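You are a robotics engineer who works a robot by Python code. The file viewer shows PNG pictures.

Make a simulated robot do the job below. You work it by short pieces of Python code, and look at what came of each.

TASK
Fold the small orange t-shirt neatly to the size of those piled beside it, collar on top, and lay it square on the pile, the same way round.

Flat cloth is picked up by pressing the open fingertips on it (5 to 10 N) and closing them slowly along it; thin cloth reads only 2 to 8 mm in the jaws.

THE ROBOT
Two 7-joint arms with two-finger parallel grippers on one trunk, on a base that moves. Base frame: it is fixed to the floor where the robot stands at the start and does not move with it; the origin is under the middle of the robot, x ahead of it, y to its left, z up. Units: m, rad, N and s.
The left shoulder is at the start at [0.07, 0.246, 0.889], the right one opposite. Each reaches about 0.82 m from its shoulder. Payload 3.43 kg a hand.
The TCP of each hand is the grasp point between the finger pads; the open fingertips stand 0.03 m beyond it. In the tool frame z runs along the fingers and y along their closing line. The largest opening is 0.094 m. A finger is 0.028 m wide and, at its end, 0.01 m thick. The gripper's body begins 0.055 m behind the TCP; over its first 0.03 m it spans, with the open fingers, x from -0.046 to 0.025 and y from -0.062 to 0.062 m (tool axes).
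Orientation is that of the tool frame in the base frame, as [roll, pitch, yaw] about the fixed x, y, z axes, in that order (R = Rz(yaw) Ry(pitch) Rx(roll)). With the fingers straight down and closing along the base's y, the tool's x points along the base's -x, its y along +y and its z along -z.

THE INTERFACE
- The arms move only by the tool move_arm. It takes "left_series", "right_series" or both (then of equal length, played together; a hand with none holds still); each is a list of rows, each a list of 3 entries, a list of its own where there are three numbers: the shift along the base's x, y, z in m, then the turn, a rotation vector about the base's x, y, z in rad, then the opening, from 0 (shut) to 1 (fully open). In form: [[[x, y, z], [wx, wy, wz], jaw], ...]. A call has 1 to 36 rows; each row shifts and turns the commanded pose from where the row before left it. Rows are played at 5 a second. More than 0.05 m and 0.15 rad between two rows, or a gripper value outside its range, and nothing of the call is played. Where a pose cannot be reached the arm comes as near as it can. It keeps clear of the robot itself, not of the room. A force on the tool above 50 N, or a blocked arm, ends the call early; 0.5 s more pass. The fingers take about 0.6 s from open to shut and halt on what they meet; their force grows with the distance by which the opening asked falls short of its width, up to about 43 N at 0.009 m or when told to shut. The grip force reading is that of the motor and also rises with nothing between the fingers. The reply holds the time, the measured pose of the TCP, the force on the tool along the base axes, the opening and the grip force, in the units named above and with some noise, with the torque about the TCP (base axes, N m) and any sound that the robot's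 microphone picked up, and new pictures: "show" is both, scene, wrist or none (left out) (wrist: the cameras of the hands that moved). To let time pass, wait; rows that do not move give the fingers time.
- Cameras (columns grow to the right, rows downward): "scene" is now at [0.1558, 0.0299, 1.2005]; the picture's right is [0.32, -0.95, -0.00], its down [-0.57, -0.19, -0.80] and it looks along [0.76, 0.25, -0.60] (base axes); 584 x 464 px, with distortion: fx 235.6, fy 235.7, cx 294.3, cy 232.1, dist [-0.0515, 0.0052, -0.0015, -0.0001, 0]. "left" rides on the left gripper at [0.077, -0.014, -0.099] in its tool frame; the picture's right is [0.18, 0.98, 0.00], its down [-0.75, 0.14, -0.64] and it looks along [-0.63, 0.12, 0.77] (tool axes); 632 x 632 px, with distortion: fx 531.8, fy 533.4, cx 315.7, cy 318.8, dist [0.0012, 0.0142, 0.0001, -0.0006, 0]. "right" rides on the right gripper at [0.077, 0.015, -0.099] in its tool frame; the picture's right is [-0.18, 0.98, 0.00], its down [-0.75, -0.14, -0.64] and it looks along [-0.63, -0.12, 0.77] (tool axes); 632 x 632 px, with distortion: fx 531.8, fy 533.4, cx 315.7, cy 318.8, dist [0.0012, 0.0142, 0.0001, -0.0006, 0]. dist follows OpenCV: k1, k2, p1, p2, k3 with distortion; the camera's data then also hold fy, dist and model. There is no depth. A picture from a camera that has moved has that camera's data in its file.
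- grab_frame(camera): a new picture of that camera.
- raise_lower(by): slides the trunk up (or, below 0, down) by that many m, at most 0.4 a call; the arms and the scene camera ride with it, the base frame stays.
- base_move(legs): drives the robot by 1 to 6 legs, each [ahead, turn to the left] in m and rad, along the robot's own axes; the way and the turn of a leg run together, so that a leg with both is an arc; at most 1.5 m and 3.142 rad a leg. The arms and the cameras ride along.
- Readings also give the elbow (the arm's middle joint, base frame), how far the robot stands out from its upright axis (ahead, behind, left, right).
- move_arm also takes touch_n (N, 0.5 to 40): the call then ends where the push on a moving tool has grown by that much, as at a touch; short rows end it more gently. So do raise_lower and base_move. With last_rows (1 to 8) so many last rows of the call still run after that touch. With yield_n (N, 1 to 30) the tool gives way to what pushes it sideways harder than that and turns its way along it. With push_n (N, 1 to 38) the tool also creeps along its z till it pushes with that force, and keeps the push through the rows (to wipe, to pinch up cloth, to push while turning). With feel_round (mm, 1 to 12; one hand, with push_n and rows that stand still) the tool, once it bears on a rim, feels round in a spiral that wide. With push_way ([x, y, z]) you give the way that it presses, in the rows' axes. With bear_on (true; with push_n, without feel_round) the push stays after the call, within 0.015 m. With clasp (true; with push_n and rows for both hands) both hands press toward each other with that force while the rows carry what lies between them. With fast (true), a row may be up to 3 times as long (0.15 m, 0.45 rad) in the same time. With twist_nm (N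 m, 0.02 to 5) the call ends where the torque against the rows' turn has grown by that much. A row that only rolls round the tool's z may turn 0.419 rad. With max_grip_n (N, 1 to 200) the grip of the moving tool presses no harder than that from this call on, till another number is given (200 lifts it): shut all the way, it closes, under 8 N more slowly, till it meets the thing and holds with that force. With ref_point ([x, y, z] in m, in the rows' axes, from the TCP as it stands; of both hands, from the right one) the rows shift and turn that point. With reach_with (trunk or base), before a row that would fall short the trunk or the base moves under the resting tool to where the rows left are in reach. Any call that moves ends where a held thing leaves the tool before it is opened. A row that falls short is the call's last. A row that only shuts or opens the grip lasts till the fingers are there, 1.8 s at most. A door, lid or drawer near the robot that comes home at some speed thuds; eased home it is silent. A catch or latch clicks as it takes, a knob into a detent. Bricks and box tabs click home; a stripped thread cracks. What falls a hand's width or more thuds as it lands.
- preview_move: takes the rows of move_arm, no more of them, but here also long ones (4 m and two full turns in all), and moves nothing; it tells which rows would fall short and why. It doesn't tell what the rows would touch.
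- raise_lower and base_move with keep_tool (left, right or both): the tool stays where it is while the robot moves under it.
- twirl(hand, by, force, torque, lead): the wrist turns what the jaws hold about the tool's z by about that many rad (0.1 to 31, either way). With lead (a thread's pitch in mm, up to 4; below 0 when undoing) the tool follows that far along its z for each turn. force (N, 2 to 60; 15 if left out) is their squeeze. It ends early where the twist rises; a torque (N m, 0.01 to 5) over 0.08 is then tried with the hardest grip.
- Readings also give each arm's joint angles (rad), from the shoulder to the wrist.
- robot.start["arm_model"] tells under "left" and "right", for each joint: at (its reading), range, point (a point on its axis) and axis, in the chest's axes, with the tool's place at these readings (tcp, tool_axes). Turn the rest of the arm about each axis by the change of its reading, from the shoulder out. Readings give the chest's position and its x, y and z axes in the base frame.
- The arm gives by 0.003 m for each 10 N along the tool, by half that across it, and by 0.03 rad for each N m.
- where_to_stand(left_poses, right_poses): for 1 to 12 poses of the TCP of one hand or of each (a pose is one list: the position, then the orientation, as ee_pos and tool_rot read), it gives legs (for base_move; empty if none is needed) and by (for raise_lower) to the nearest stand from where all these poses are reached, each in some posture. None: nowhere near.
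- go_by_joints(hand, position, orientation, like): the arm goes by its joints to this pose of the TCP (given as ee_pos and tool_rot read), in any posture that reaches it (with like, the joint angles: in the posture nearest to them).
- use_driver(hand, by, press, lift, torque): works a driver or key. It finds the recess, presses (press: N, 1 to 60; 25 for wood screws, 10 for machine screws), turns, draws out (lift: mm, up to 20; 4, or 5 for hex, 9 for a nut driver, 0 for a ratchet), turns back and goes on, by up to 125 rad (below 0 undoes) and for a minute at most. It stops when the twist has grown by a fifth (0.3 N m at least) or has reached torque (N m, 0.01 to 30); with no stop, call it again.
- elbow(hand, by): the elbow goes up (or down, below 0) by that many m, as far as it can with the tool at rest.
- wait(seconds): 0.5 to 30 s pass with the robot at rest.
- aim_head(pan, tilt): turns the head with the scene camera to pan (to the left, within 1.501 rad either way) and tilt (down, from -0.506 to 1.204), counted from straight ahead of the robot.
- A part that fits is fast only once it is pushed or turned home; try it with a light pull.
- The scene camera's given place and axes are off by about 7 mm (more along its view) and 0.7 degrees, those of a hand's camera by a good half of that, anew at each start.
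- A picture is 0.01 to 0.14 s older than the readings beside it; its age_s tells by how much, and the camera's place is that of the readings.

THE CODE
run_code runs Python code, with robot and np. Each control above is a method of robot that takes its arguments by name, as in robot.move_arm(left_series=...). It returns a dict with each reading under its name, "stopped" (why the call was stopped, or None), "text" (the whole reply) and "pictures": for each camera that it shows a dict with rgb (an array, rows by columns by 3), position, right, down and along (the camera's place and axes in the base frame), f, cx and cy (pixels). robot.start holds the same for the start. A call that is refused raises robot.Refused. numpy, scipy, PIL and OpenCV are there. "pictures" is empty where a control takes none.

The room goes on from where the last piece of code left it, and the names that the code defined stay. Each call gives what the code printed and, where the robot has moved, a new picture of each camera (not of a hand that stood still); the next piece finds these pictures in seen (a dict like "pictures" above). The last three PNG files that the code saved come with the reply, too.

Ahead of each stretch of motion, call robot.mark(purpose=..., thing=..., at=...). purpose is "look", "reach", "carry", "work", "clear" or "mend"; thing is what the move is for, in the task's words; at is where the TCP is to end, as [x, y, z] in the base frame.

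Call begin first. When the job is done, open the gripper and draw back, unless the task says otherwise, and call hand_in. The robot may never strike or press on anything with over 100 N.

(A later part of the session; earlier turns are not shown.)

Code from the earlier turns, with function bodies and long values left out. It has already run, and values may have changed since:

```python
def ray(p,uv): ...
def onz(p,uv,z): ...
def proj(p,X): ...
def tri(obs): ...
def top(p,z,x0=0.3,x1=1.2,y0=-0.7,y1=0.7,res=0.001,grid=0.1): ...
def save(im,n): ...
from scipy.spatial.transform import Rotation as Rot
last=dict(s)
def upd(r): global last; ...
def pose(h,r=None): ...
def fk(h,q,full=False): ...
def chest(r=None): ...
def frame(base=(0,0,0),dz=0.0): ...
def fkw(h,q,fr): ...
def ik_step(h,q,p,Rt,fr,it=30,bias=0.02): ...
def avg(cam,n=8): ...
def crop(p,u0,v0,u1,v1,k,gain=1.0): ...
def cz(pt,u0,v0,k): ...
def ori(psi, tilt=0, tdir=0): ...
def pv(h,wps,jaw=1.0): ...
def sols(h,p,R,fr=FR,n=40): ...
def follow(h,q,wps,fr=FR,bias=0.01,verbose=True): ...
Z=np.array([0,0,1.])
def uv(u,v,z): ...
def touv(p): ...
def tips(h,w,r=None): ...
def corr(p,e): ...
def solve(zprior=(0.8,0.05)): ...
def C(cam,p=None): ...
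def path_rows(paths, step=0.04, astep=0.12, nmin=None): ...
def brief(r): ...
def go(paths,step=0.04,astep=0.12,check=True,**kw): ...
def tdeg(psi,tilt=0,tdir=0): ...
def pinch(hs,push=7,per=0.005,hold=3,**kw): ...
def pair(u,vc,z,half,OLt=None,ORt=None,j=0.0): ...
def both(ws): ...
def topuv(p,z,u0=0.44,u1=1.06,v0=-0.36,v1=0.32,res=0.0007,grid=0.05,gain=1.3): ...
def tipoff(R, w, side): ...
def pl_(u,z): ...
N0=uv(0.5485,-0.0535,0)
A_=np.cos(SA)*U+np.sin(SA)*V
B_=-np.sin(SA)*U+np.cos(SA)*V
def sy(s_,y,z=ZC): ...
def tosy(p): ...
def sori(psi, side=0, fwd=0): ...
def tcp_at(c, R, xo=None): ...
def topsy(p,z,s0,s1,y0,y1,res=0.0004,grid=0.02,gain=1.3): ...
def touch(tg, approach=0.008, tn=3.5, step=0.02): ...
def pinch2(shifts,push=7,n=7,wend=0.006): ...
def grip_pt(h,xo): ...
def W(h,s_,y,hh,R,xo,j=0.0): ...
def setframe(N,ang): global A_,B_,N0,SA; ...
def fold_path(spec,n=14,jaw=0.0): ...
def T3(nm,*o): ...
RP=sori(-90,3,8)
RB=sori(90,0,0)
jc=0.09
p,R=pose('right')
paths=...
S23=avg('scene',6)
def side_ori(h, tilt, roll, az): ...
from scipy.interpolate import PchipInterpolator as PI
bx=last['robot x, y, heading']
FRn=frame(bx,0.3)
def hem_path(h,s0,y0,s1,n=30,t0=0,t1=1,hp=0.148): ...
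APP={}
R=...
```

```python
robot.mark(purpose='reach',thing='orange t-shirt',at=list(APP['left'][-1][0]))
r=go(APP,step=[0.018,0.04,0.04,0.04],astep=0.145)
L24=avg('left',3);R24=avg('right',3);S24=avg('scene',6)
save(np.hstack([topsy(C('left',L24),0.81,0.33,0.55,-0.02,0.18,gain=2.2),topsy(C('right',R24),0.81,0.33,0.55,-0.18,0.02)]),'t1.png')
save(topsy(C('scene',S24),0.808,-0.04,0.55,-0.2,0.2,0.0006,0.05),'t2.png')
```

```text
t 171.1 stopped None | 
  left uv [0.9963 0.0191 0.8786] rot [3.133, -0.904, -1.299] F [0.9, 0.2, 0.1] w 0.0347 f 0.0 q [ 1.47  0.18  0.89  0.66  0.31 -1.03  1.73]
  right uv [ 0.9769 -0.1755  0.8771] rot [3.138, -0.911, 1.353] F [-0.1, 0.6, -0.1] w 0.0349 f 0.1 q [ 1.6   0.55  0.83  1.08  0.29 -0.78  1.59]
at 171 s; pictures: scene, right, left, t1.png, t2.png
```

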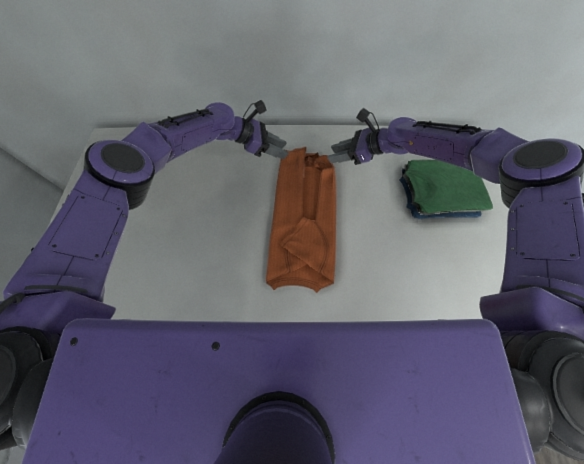

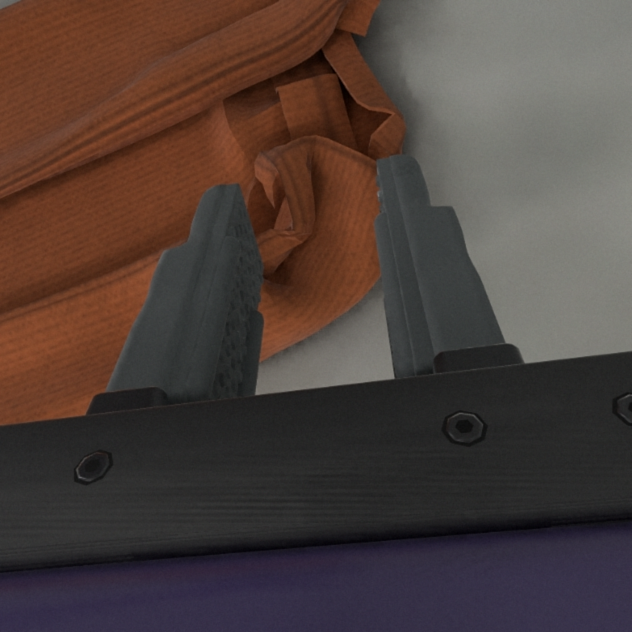

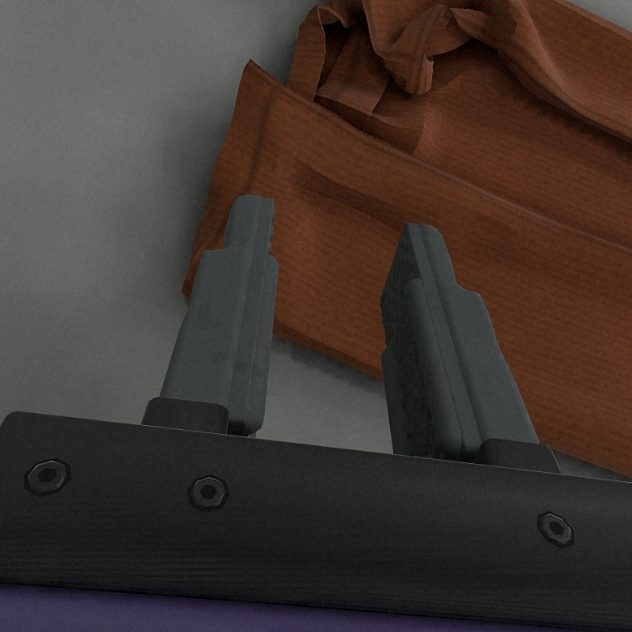

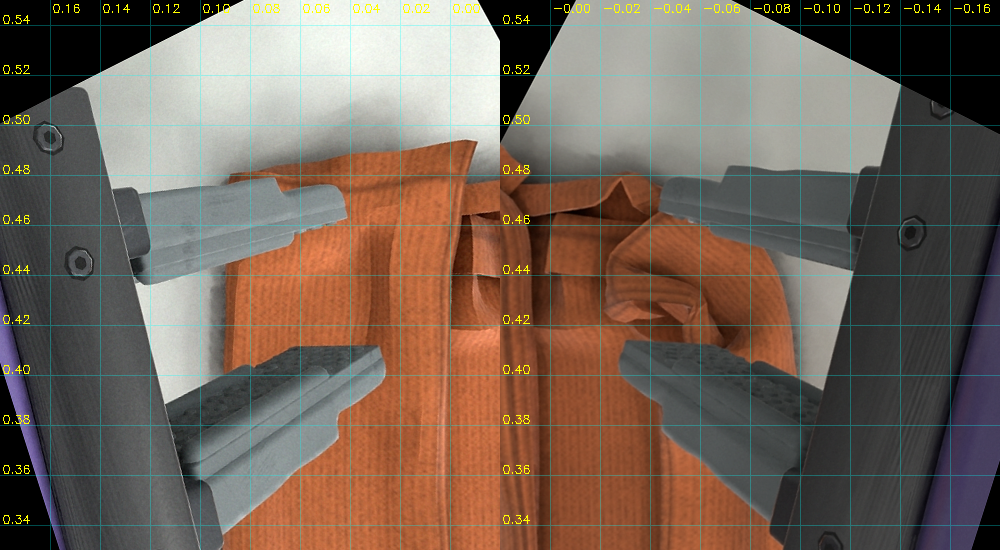

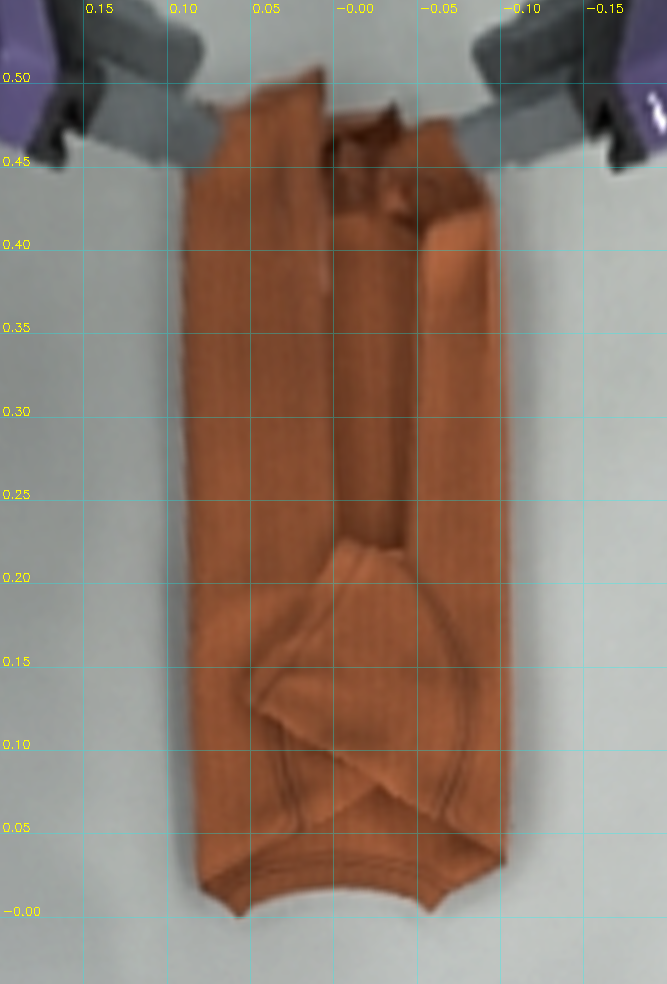

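```python
HL,HR=side_ori('left',52,-180,14),side_ori('right',52,-180,14)
tl=tcp_at(sy(0.435,0.076,0.8055),HL,-0.01);tr=tcp_at(sy(0.43,-0.078,0.8055),HR,-0.01)
robot.mark(purpose='reach',thing='orange t-shirt',at=list(tl))
touch({'left':(tl,HL),'right':(tr,HR)},approach=0.009)
print(tosy(grip_pt('left',-0.01)),tosy(grip_pt('right',-0.01)))
dl=HL.apply([0,1,0]);dl*=-np.sign(dl@A_);dr=HR.apply([0,1,0]);dr*=-np.sign(dr@A_)
robot.mark(purpose='work',thing='orange t-shirt',at=list(tl+0.015*dl))
r=pinch2({'left':dl*0.9,'right':dr*0.9},n=8,wend=0.008)
print(tosy(grip_pt('left',-0.01)),tosy(grip_pt('right',-0.01)))
S25=avg('scene',4);save(topsy(C('scene',S25),0.808,-0.04,0.55,-0.2,0.2,0.0006,0.05),'t2.png')
```

```text
t 172.2 stopped None | 
  left uv [0.9958 0.0144 0.8425] rot [-3.133, -0.908, -1.312] F [0.7, 0.1, 1.3] w 0.0347 f 0.0 q [ 1.35  0.1   0.91  0.47  0.34 -1.08  1.69]
  right uv [ 0.9732 -0.1665  0.8422] rot [3.138, -0.906, 1.349] F [0.8, 1.1, -0.1] w 0.0349 f 0.1 q [ 1.52  0.51  0.86  1.02  0.3  -0.76  1.53]
t 173.8 stopped stopped in row 6 (right hand): the force on the tool changed by as much as was asked; the commanded pose now lies on the row's line, as far along as the tool got | 
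  left uv [0.9957 0.0141 0.8344] rot [-3.131, -0.909, -1.314] F [1.4, 0.0, 2.2] w 0.0347 f 0.1 q [ 1.3   0.06  0.93  0.38  0.34 -1.13  1.7 ]
  right uv [ 0.9732 -0.1659  0.8353] rot [3.14, -0.908, 1.347] F [0.9, 0.2, 1.1] w 0.0349 f 0.1 q [ 1.49  0.5   0.86  1.    0.31 -0.76  1.52]
[0.4353 0.0762 0.8065] [ 0.43   -0.0773  0.8074]
t 176.9 stopped None | 
  left uv [0.9841 0.0127 0.8332] rot [3.14, -0.916, -1.302] F [2.7, 0.9, 7.8] w 0.0026 f 42.5 q [ 1.36  0.14  0.92  0.57  0.33 -1.01  1.65]
  right uv [ 0.9621 -0.1624  0.8344] rot [3.14, -0.911, 1.34] F [2.0, 1.6, 7.0] w 0.0022 f 42.9 q [ 1.51  0.52  0.86  1.07  0.31 -0.71  1.49]
[0.4238 0.0734 0.8054] [ 0.4188 -0.0748  0.8066]
at 177 s; pictures: scene, right, left, t2.png
```

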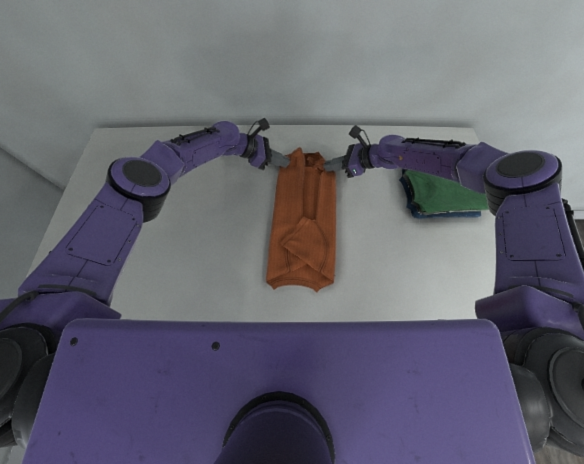

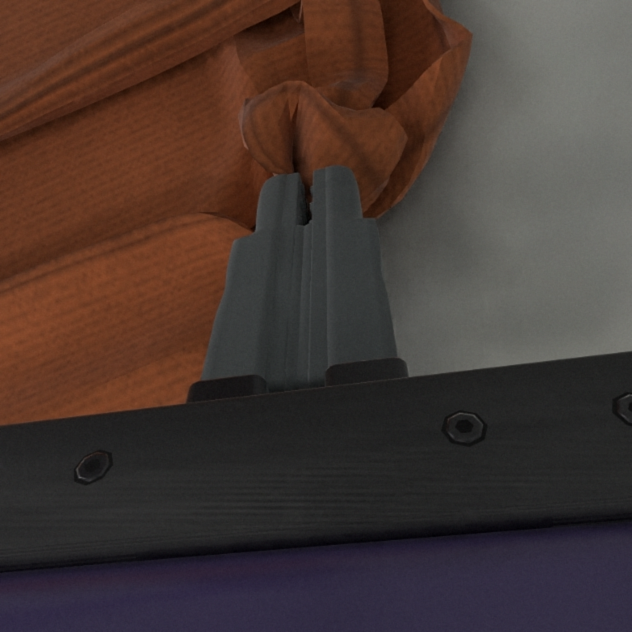

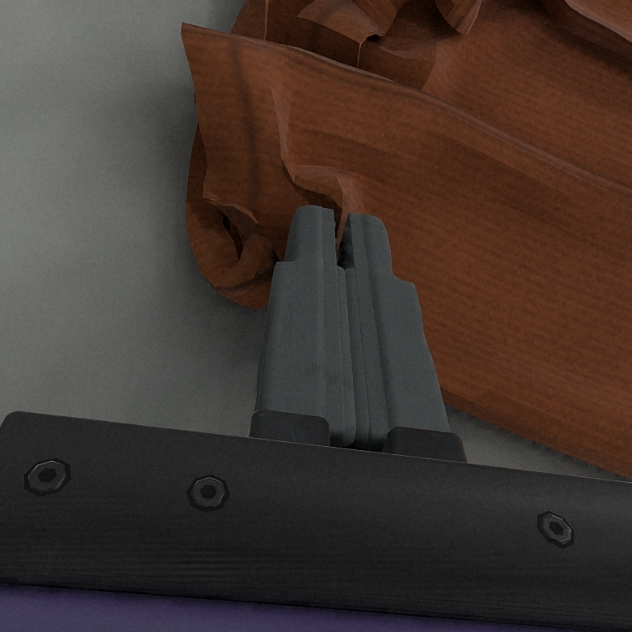

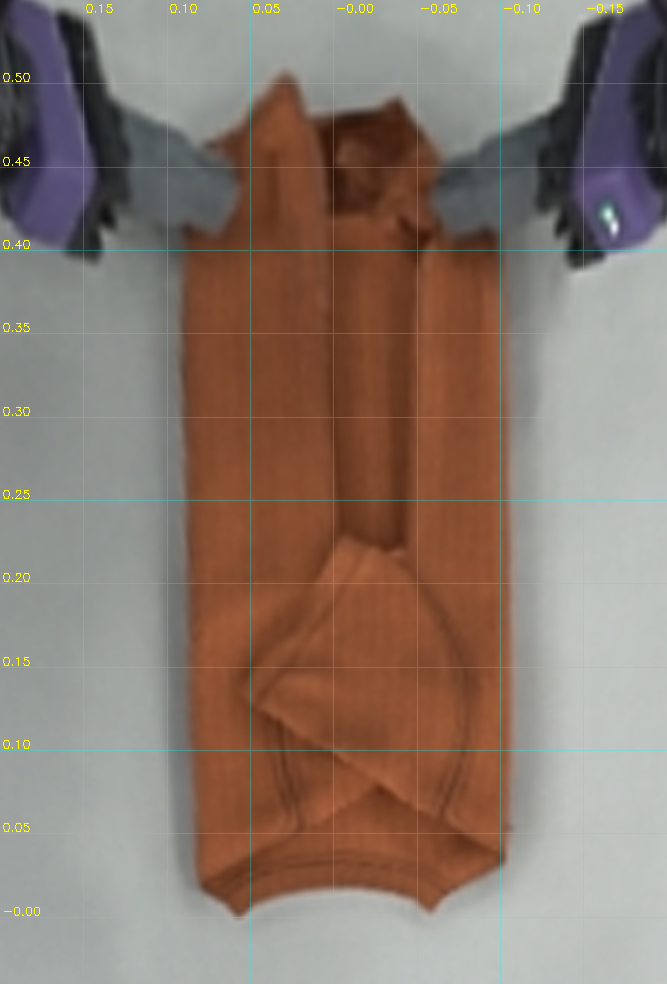

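```python
HP={'left':(0.4238,0.0734,0.082),'right':(0.4188,-0.0748,0.087)}
paths={h:hem_path(h,*HP[h],n=17,t0=0,t1=0.5) for h in HP}
robot.mark(purpose='work',thing='orange t-shirt',at=list(paths['left'][-1][0]))
r=go(paths,step=0.05,astep=0.149)
S26=avg('scene',4);save(crop(S26,220,160,380,310,6,1.4),'c0.png')
```

```text
t 181.0 stopped None | 
  left uv [0.8099 0.0315 0.9689] rot [-2.199, 0.033, -3.133] F [1.7, 0.2, 0.8] w 0.0026 f 43.3 q [ 1.75  0.8   1.05  1.78 -0.27 -0.76  0.3 ]
  right uv [ 0.7919 -0.1492  0.9695] rot [2.203, 0.037, -3.102] F [0.5, 1.2, -0.9] w 0.0019 f 43.1 q [ 1.87  1.09  0.92  1.98 -0.4  -0.68  0.36]
at 181 s; pictures: scene, right, left, c0.png
```

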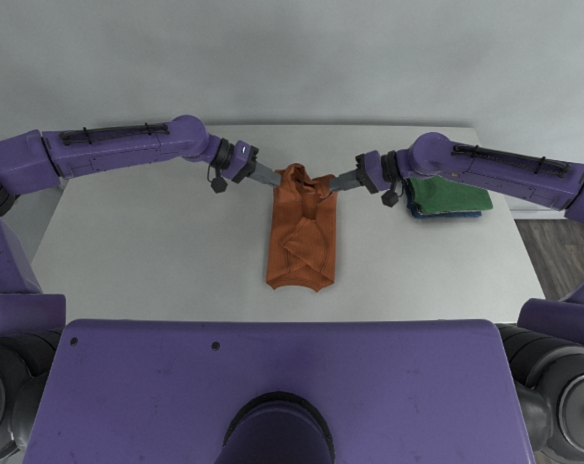

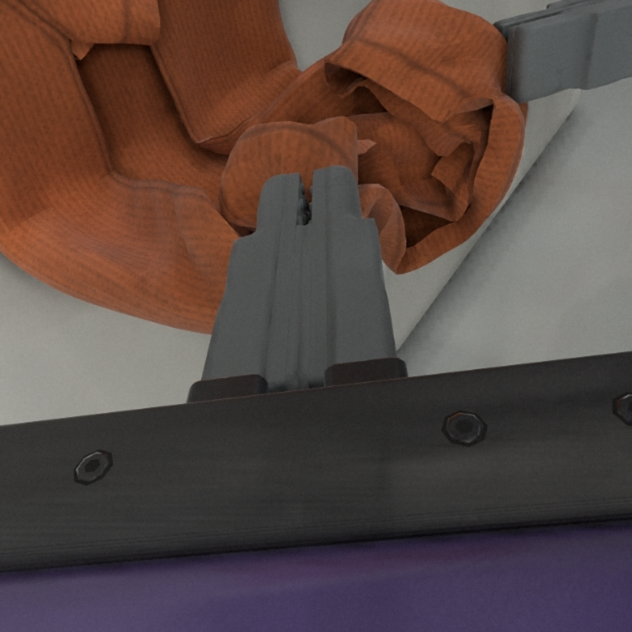

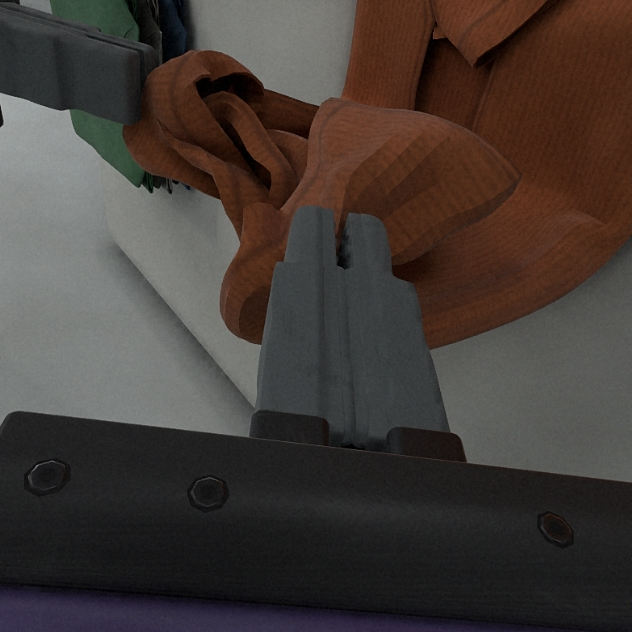

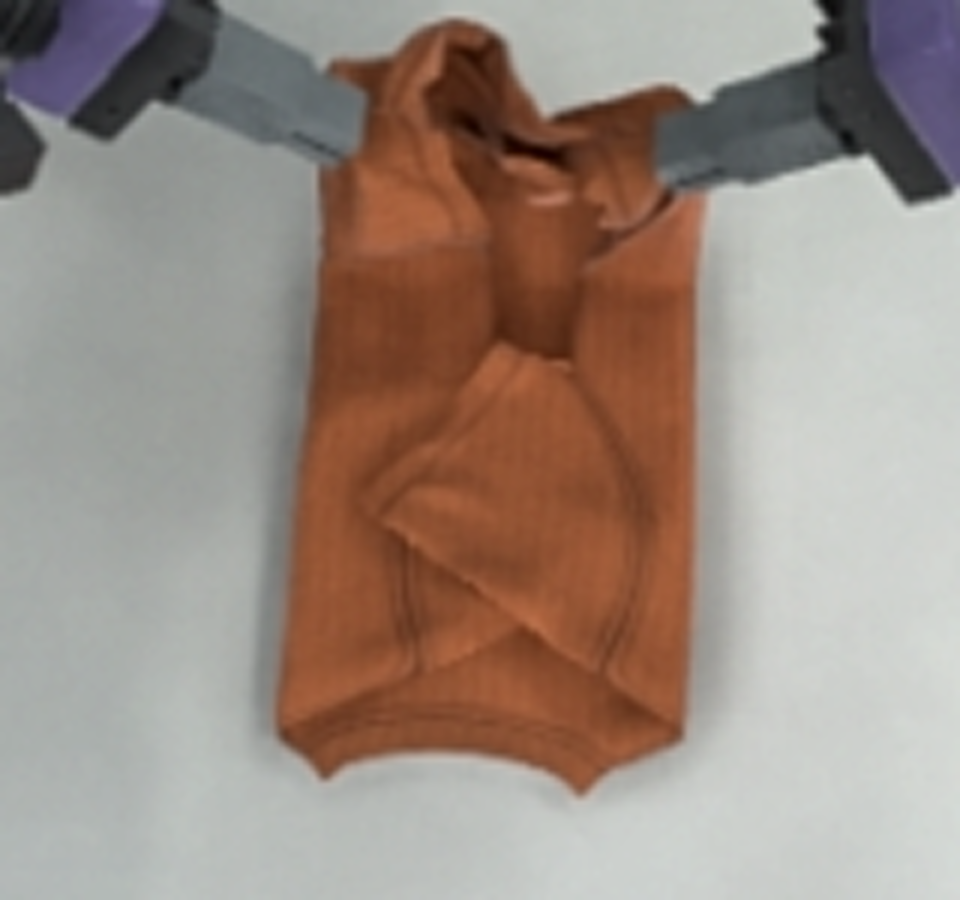

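```python
def onplane(p,uvs,y):
    d=ray(p,uvs);o=np.array(p['position']);t=(y-(o-N0)@B_)/(d@B_);return tosy(o+d*t[:,None])
print(onplane(C('right'),[(0,253),(50,285),(120,312),(210,333)],-0.103))
print(onplane(C('left'),[(630,238),(580,282),(510,322),(435,347)],0.087))
print(onplane(C('right'),[(280,5),(290,45),(300,70)],0.087),onplane(C('left'),[(357,5),(350,60),(340,97)],-0.103))
print(tosy(grip_pt('left',-0.01)),tosy(grip_pt('right',-0.01)))
```

```text
[[ 0.2744 -0.103   0.8085]
 [ 0.2799 -0.103   0.8419]
 [ 0.2755 -0.103   0.8892]
 [ 0.2649 -0.103   0.9367]]
[[0.2639 0.087  0.7996]
 [0.2792 0.087  0.8261]
 [0.2841 0.087  0.8716]
 [0.2777 0.087  0.9164]]
[[0.2279 0.087  0.8162]
 [0.248  0.087  0.8188]
 [0.2612 0.087  0.8233]] [[ 0.2196 -0.103   0.8094]
 [ 0.2488 -0.103   0.8073]
 [ 0.2704 -0.103   0.8101]]
[0.2553 0.0684 0.95  ] [ 0.2546 -0.0709  0.9505]
at 181 s; pictures: none, as the robot has not moved
```

```python
def hem_path2(h,y0,s1,n=19):
    sg=1 if h=='left' else -1
    T=[0.5,0.62,0.75,0.88,1]
    fs=PI(T,[0.255,0.21,0.163,0.115,s1]);fh=PI(T,[0.148,0.147,0.122,0.075,0.032]);fr=PI(T,[92,112,132,157,180]);ft=PI(T,[54,53,51,49,48]);fa=PI(T,[0,-4,-8,-11,-14]);fy=PI(T,[0.004,0.003,0.002,0.001,0.001])
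    out=[]
    for k in range(1,n+1):
        x=k/n;t=0.5+0.5*(0.7*x+0.3*(3*x*x-2*x**3))
        R=side_ori(h,float(ft(t)),float(fr(t))-180,float(fa(t)))
        out.append((tcp_at(sy(float(fs(t)),y0-sg*float(fy(t)),0.806+float(fh(t))),R,-0.01),R,0.0))
    return out
paths={'left':hem_path2('left',0.0734,0.083),'right':hem_path2('right',-0.0748,0.088)}
robot.mark(purpose='work',thing='orange t-shirt',at=list(paths['left'][-1][0]))
r=go(paths,step=0.05,astep=0.149)
S27=avg('scene',6);save(topsy(C('scene',S27),0.815,-0.06,0.34,-0.2,0.2,0.0004,0.05),'t2.png')
```

```text
t 185.9 stopped None | 
  left uv [0.6551 0.0548 0.852 ] rot [-3.14, 0.834, 1.351] F [1.0, 0.4, 1.5] w 0.0025 f 42.4 q [ 1.34  1.    1.17  2.08 -0.89 -0.75 -1.13]
  right uv [ 0.6416 -0.142   0.8513] rot [-3.136, 0.838, -1.307] F [0.6, 0.9, 0.5] w 0.0019 f 42.7 q [ 1.44  1.22  1.    2.21 -0.95 -0.59 -1.16]
at 186 s; pictures: scene, right, left, t2.png
```

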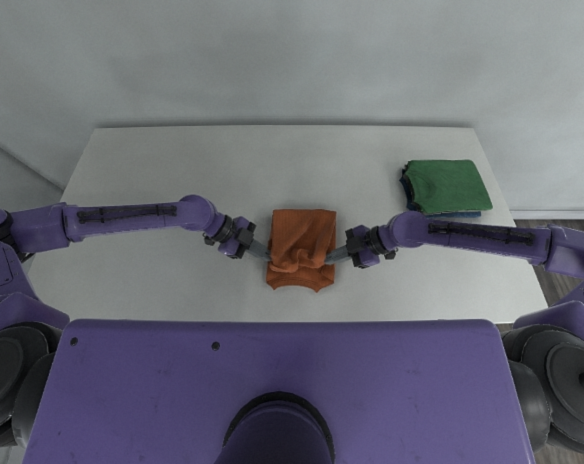

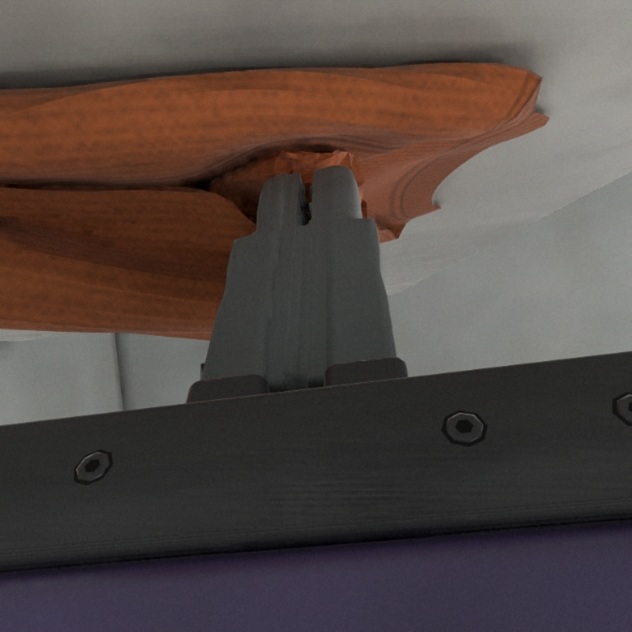

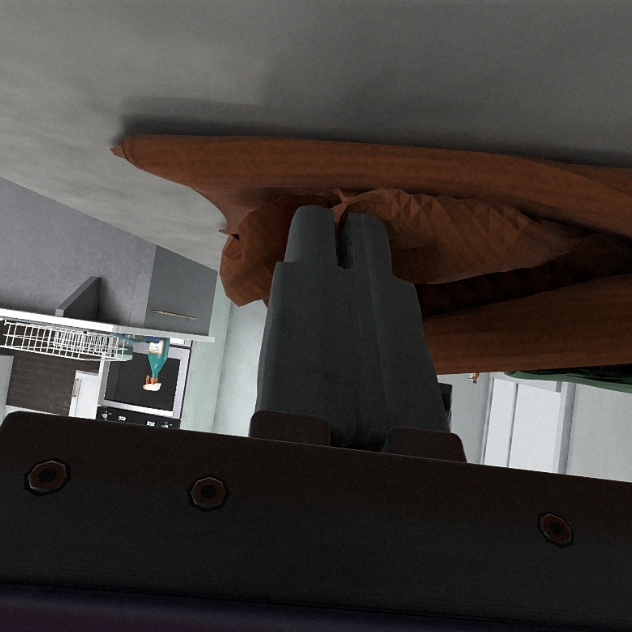

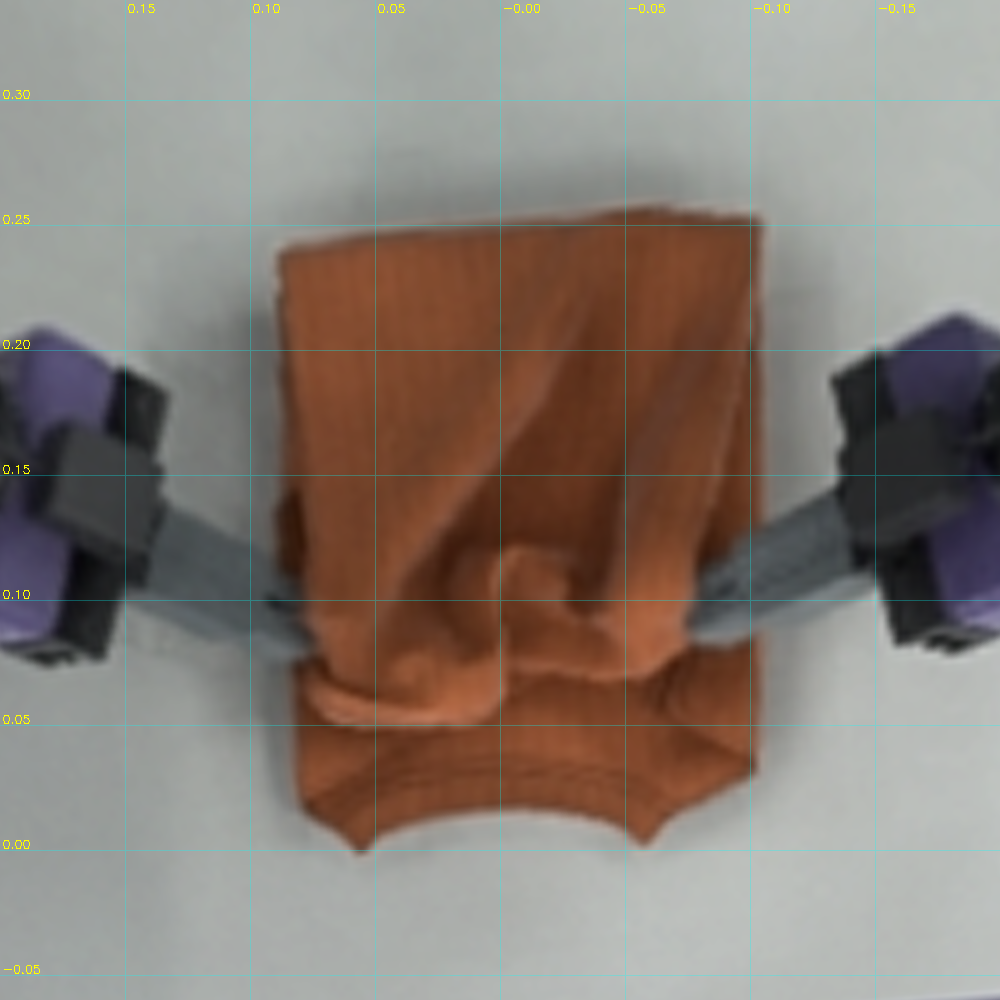

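```python
EL,ER=side_ori('left',48,0,-10),side_ori('right',48,0,-10)
paths={'left':[(tcp_at(sy(0.08,0.079,0.836),EL,-0.01),EL,0.0)],'right':[(tcp_at(sy(0.074,-0.094,0.836),ER,-0.01),ER,0.0)]}
robot.mark(purpose='work',thing='orange t-shirt',at=list(paths['right'][-1][0]))
r=go(paths,step=0.005)
S28=avg('scene',6);save(topsy(C('scene',S28),0.815,-0.06,0.34,-0.2,0.2,0.0004,0.05),'t2.png')
```

```text
t 187.7 stopped None | 
  left uv [0.6523 0.0617 0.8503] rot [3.138, 0.84, 1.412] F [0.7, 0.4, 0.9] w 0.0025 f 43.0 q [ 1.34  1.05  1.15  2.12 -0.94 -0.69 -1.12]
  right uv [ 0.6244 -0.1609  0.8502] rot [3.135, 0.838, -1.379] F [1.2, 1.8, 0.3] w 0.0019 f 42.9 q [ 1.44  1.33  0.95  2.27 -1.01 -0.57 -1.16]
at 188 s; pictures: scene, right, left, t2.png
```

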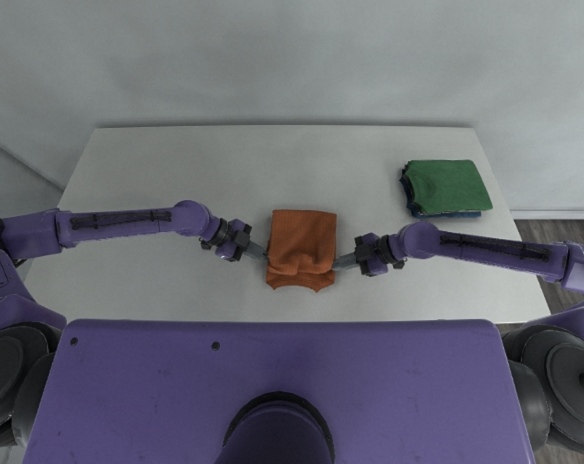

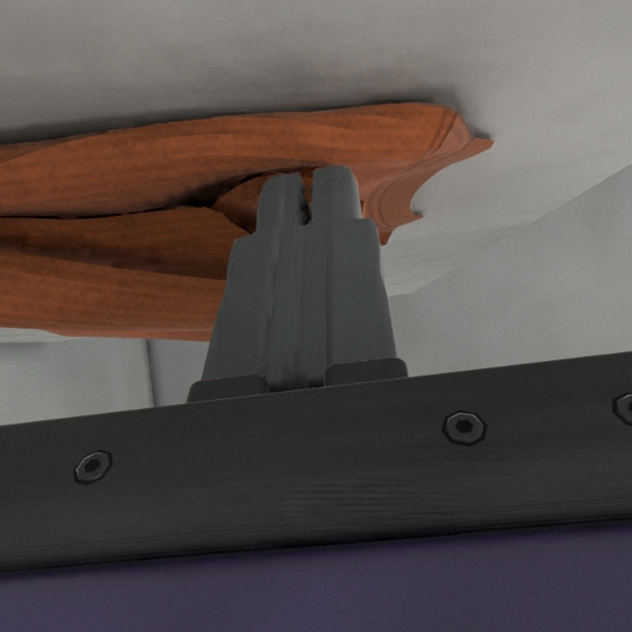

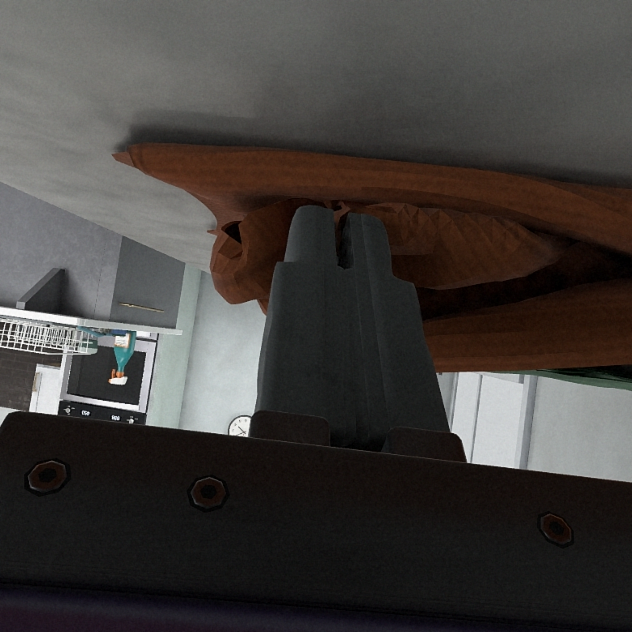

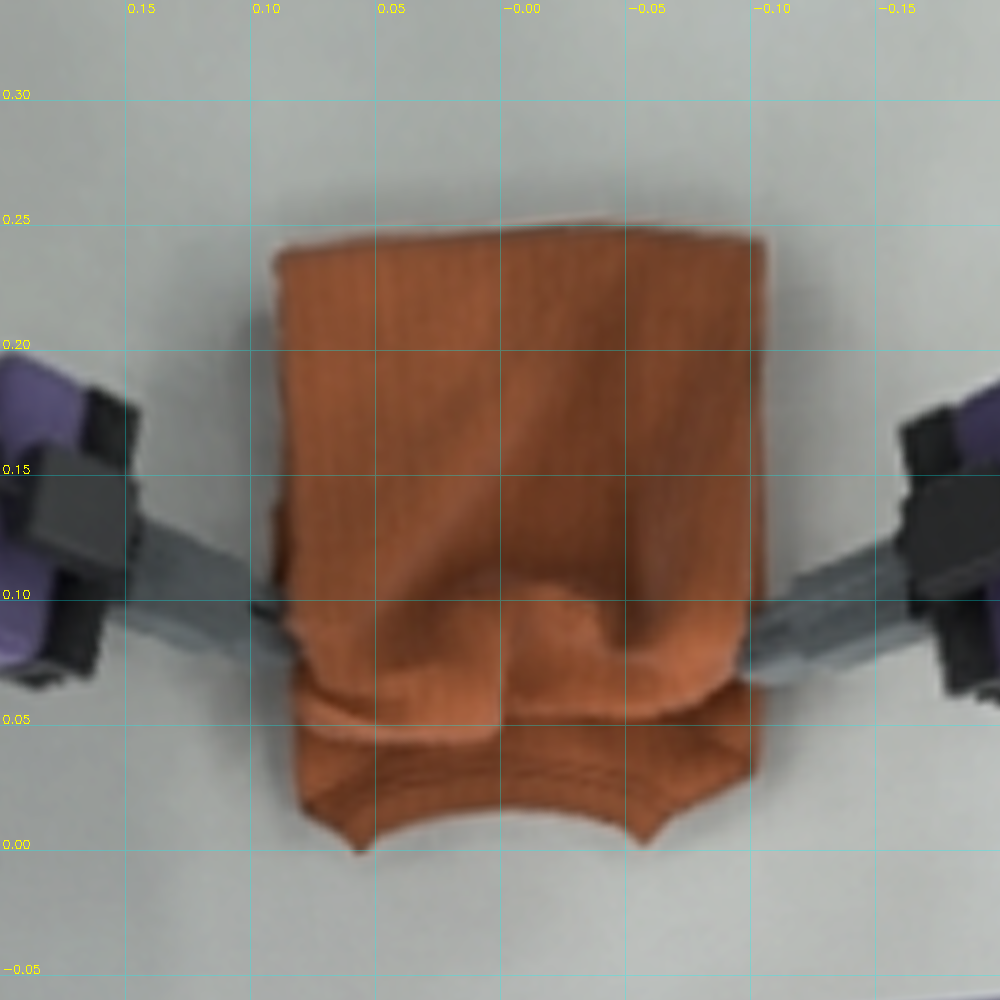

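```python
paths={}
for h,sg in(('left',1),('right',-1)):
    p,R=pose(h)
    paths[h]=[(p+0.002*sg*B_,R,0.24),(p+0.03*sg*B_+0.004*Z,R,0.27),(p+0.055*sg*B_+0.03*Z+0.03*A_,side_ori(h,42,0,0),0.3)]
robot.mark(purpose='clear',thing='orange t-shirt',at=list(paths['left'][-1][0]))
r=go(paths,step=[0.0007,0.008,0.016])
L29=avg('left',3);R29=avg('right',3)
S29=avg('scene',6);save(topsy(C('scene',S29),0.82,-0.06,0.34,-0.2,0.2,0.0004,0.05),'t2.png')
save(np.vstack([crop(L29,0,60,632,400,1.6,2.4),crop(R29,0,40,632,380,1.6,1.5)]),'c0.png')
```

```text
t 191.3 stopped None | 
  left uv [0.6872 0.1138 0.8801] rot [3.14, 0.731, 1.592] F [0.3, -0.2, 0.5] w 0.0281 f 0.0 q [ 1.5   1.21  1.1   2.18 -1.03 -0.75 -0.88]
  right uv [ 0.6491 -0.2186  0.8806] rot [-3.142, 0.731, -1.552] F [0.1, 1.9, -0.7] w 0.0288 f 0.0 q [ 1.56  1.57  0.98  2.34 -1.13 -0.74 -0.88]
at 191 s; pictures: scene, right, left, t2.png, c0.png
```

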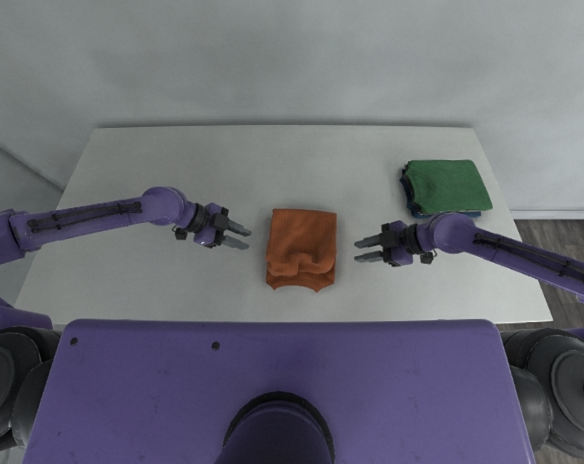

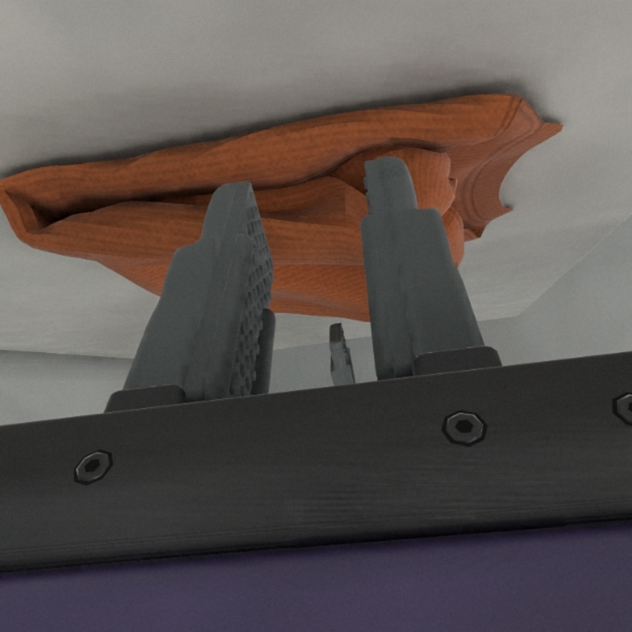

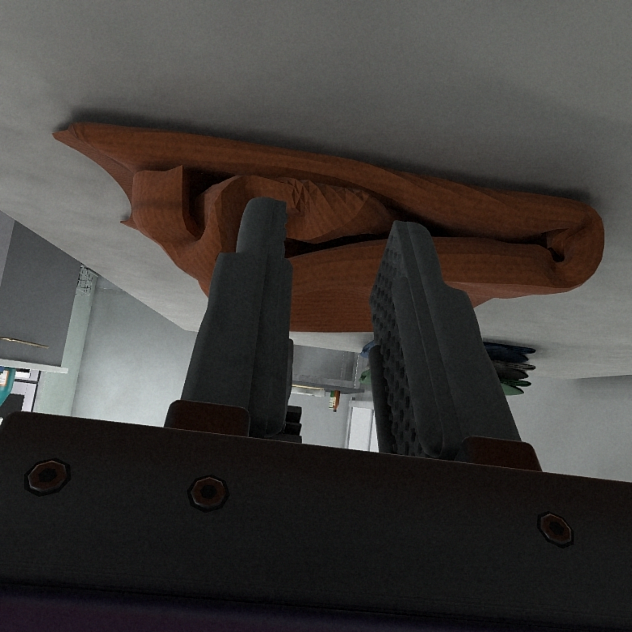

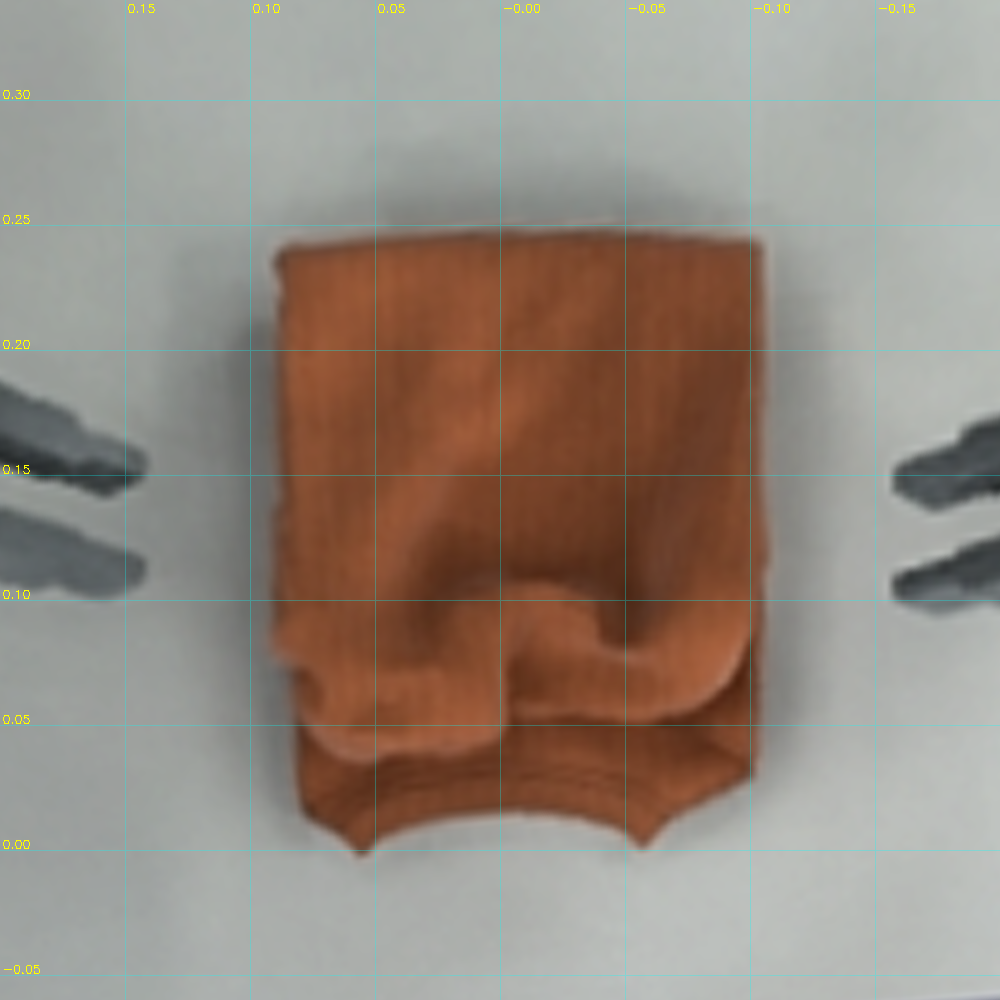

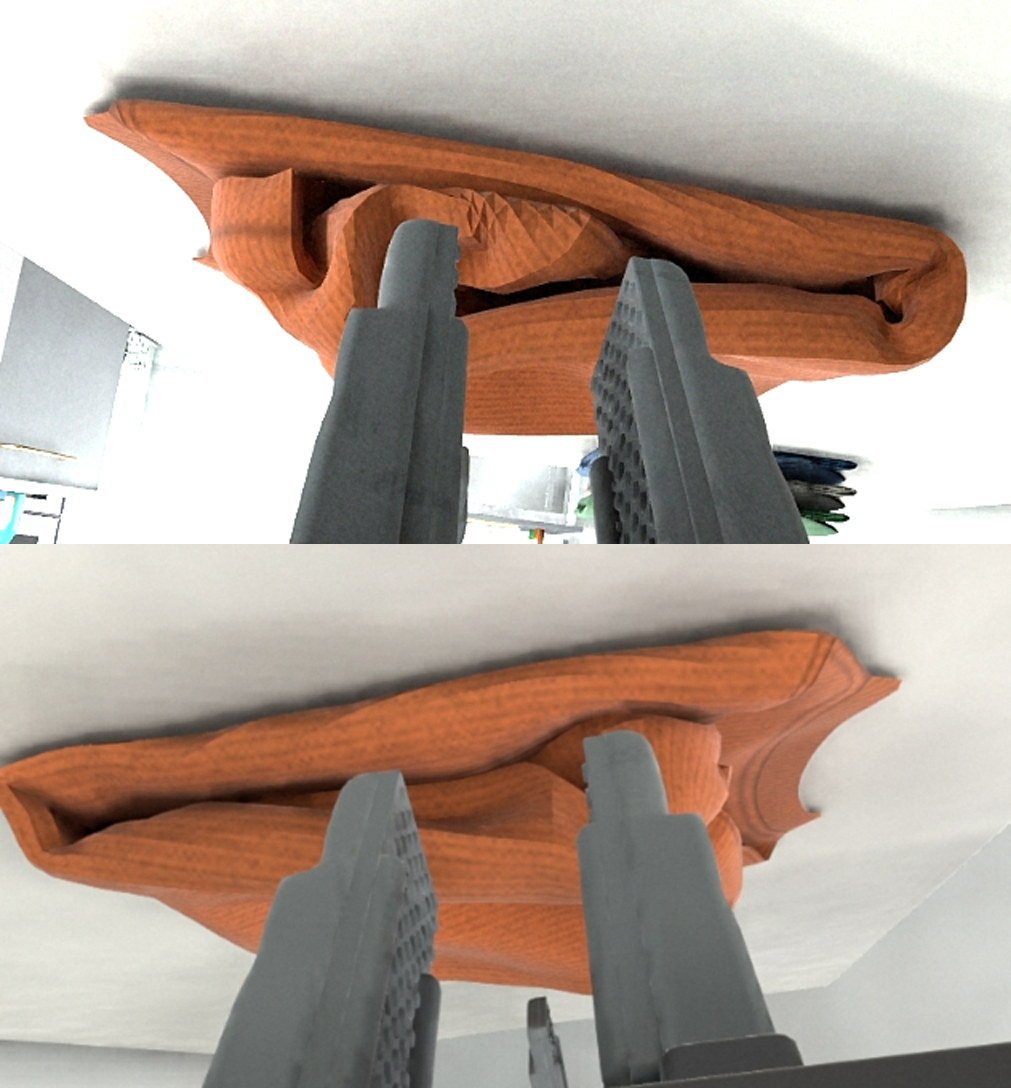

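```python
Lc,Rc=C('left',L29),C('right',R29)
print(tosy(Lc['position']),tosy(Rc['position']))
for y in (0.085,0.05,0.0):print(y,onplane(Lc,[(330,332),(330,290),(450,283),(580,288),(200,285),(135,225),(330,160)],y)[:,[0,2]].ravel())
for y in (-0.103,-0.07,-0.0):print(y,onplane(Rc,[(330,317),(330,265),(150,262),(30,245),(460,262),(330,170)],y)[:,[0,2]].ravel())
```

```text
[0.0956 0.2835 0.8981] [ 0.0953 -0.2945  0.9059]
0.085 [0.1257 0.8714 0.1238 0.8553 0.1714 0.8453 0.2271 0.839  0.0751 0.8607 0.0483 0.8419 0.1177 0.8031]
0.05 [0.1311 0.8667 0.1288 0.8478 0.1848 0.836  0.2503 0.8286 0.0715 0.8541 0.04   0.832  0.1215 0.7864]
0.0 [0.1386 0.86   0.1359 0.837  0.2039 0.8227 0.2834 0.8137 0.0663 0.8447 0.0281 0.8178 0.1271 0.7625]
-0.103 [0.1138 0.878  0.1114 0.8588 0.1809 0.8468 0.2309 0.832  0.065  0.8649 0.1069 0.8224]
-0.07 [0.117  0.8732 0.1142 0.8507 0.1957 0.8367 0.2543 0.8193 0.0598 0.8578 0.1089 0.808 ]
-0.0 [0.1238 0.863  0.1201 0.8335 0.227  0.8151 0.3038 0.7923 0.0487 0.8428 0.1131 0.7776]
at 191 s; pictures: none, as the robot has not moved
```

```python
PL,PR=side_ori('left',18,0,0),side_ori('right',18,0,0);jp=0.04/0.094
def WW(s_,y,z,R,j,xo=0.0): return (tcp_at(sy(s_,y,z),R,xo),R,j)
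paths={'left':[WW(0.108,0.11,0.885,side_ori('left',32,0,0),0.36),WW(0.102,0.052,0.882,PL,jp),WW(0.10,0.056,0.84,PL,jp),WW(0.10,0.058,0.826,PL,jp)],
       'right':[WW(0.108,-0.125,0.885,side_ori('right',32,0,0),0.36),WW(0.105,-0.066,0.882,PR,jp),WW(0.103,-0.07,0.84,PR,jp),WW(0.103,-0.072,0.826,PR,jp)]}
robot.mark(purpose='work',thing='orange t-shirt',at=list(paths['left'][-1][0]))
go(paths,step=[0.025,0.025,0.012,0.007])
go({h:[(pose(h)[0]-0.021*Z,pose(h)[1],jp)] for h in('left','right')},step=0.003,touch_n=7,check=False)
print(tosy(grip_pt('left',0.0)),tosy(grip_pt('right',0.0)))
paths={'left':[WW(0.10,0.058,0.84,PL,jp),WW(0.105,0.075,0.875,side_ori('left',32,0,0),jp)],'right':[WW(0.103,-0.072,0.84,PR,jp),WW(0.105,-0.09,0.875,side_ori('right',32,0,0),jp)]}
r=go(paths,step=[0.012,0.018])
L30=avg('left',3);R30=avg('right',3)
S30=avg('scene',6);save(topsy(C('scene',S30),0.82,-0.06,0.34,-0.2,0.2,0.0004,0.05),'t2.png')
save(np.vstack([crop(L30,0,0,632,340,1.6,2.4),crop(R30,0,0,632,340,1.6,1.5)]),'c0.png')
```

```text
t 194.7 stopped None | 
  left uv [0.6632 0.0219 0.8554] rot [-3.141, 0.316, 1.59] F [0.2, 0.1, 2.2] w 0.0382 f 0.3 q [ 1.64  0.64  1.01  2.18 -1.56 -0.94  0.15]
  right uv [ 0.6517 -0.1236  0.8546] rot [-3.138, 0.312, -1.541] F [0.3, 1.0, 0.2] w 0.0378 f 0.3 q [ 1.55  0.94  1.05  2.33 -1.69 -1.04  0.27]
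t 196.5 stopped stopped in row 6 (right hand): the force on the tool changed by as much as was asked; the commanded pose now lies on the row's line, as far along as the tool got | 
  left uv [0.6634 0.0215 0.8453] rot [-3.14, 0.318, 1.59] F [0.3, -0.7, 4.7] w 0.038 f 0.1 q [ 1.6   0.64  1.02  2.16 -1.58 -0.94  0.14]
  right uv [ 0.6514 -0.1233  0.845 ] rot [-3.138, 0.312, -1.543] F [1.2, 0.7, 4.3] w 0.0377 f 0.9 q [ 1.53  0.92  1.03  2.31 -1.73 -1.01  0.27]
[0.1001 0.0575 0.8166] [ 0.1021 -0.0718  0.8163]
t 198.5 stopped None | 
  left uv [0.6708 0.0445 0.9002] rot [3.14, 0.557, 1.597] F [1.0, 0.1, 0.0] w 0.041 f 0.1 q [ 1.63  0.94  1.08  2.27 -1.39 -0.8  -0.22]
  right uv [ 0.6522 -0.1472  0.9007] rot [3.136, 0.558, -1.553] F [0.8, 1.3, -0.6] w 0.0407 f 0.0 q [ 1.61  1.26  1.05  2.43 -1.52 -0.83 -0.15]
at 199 s; pictures: scene, right, left, t2.png, c0.png
```

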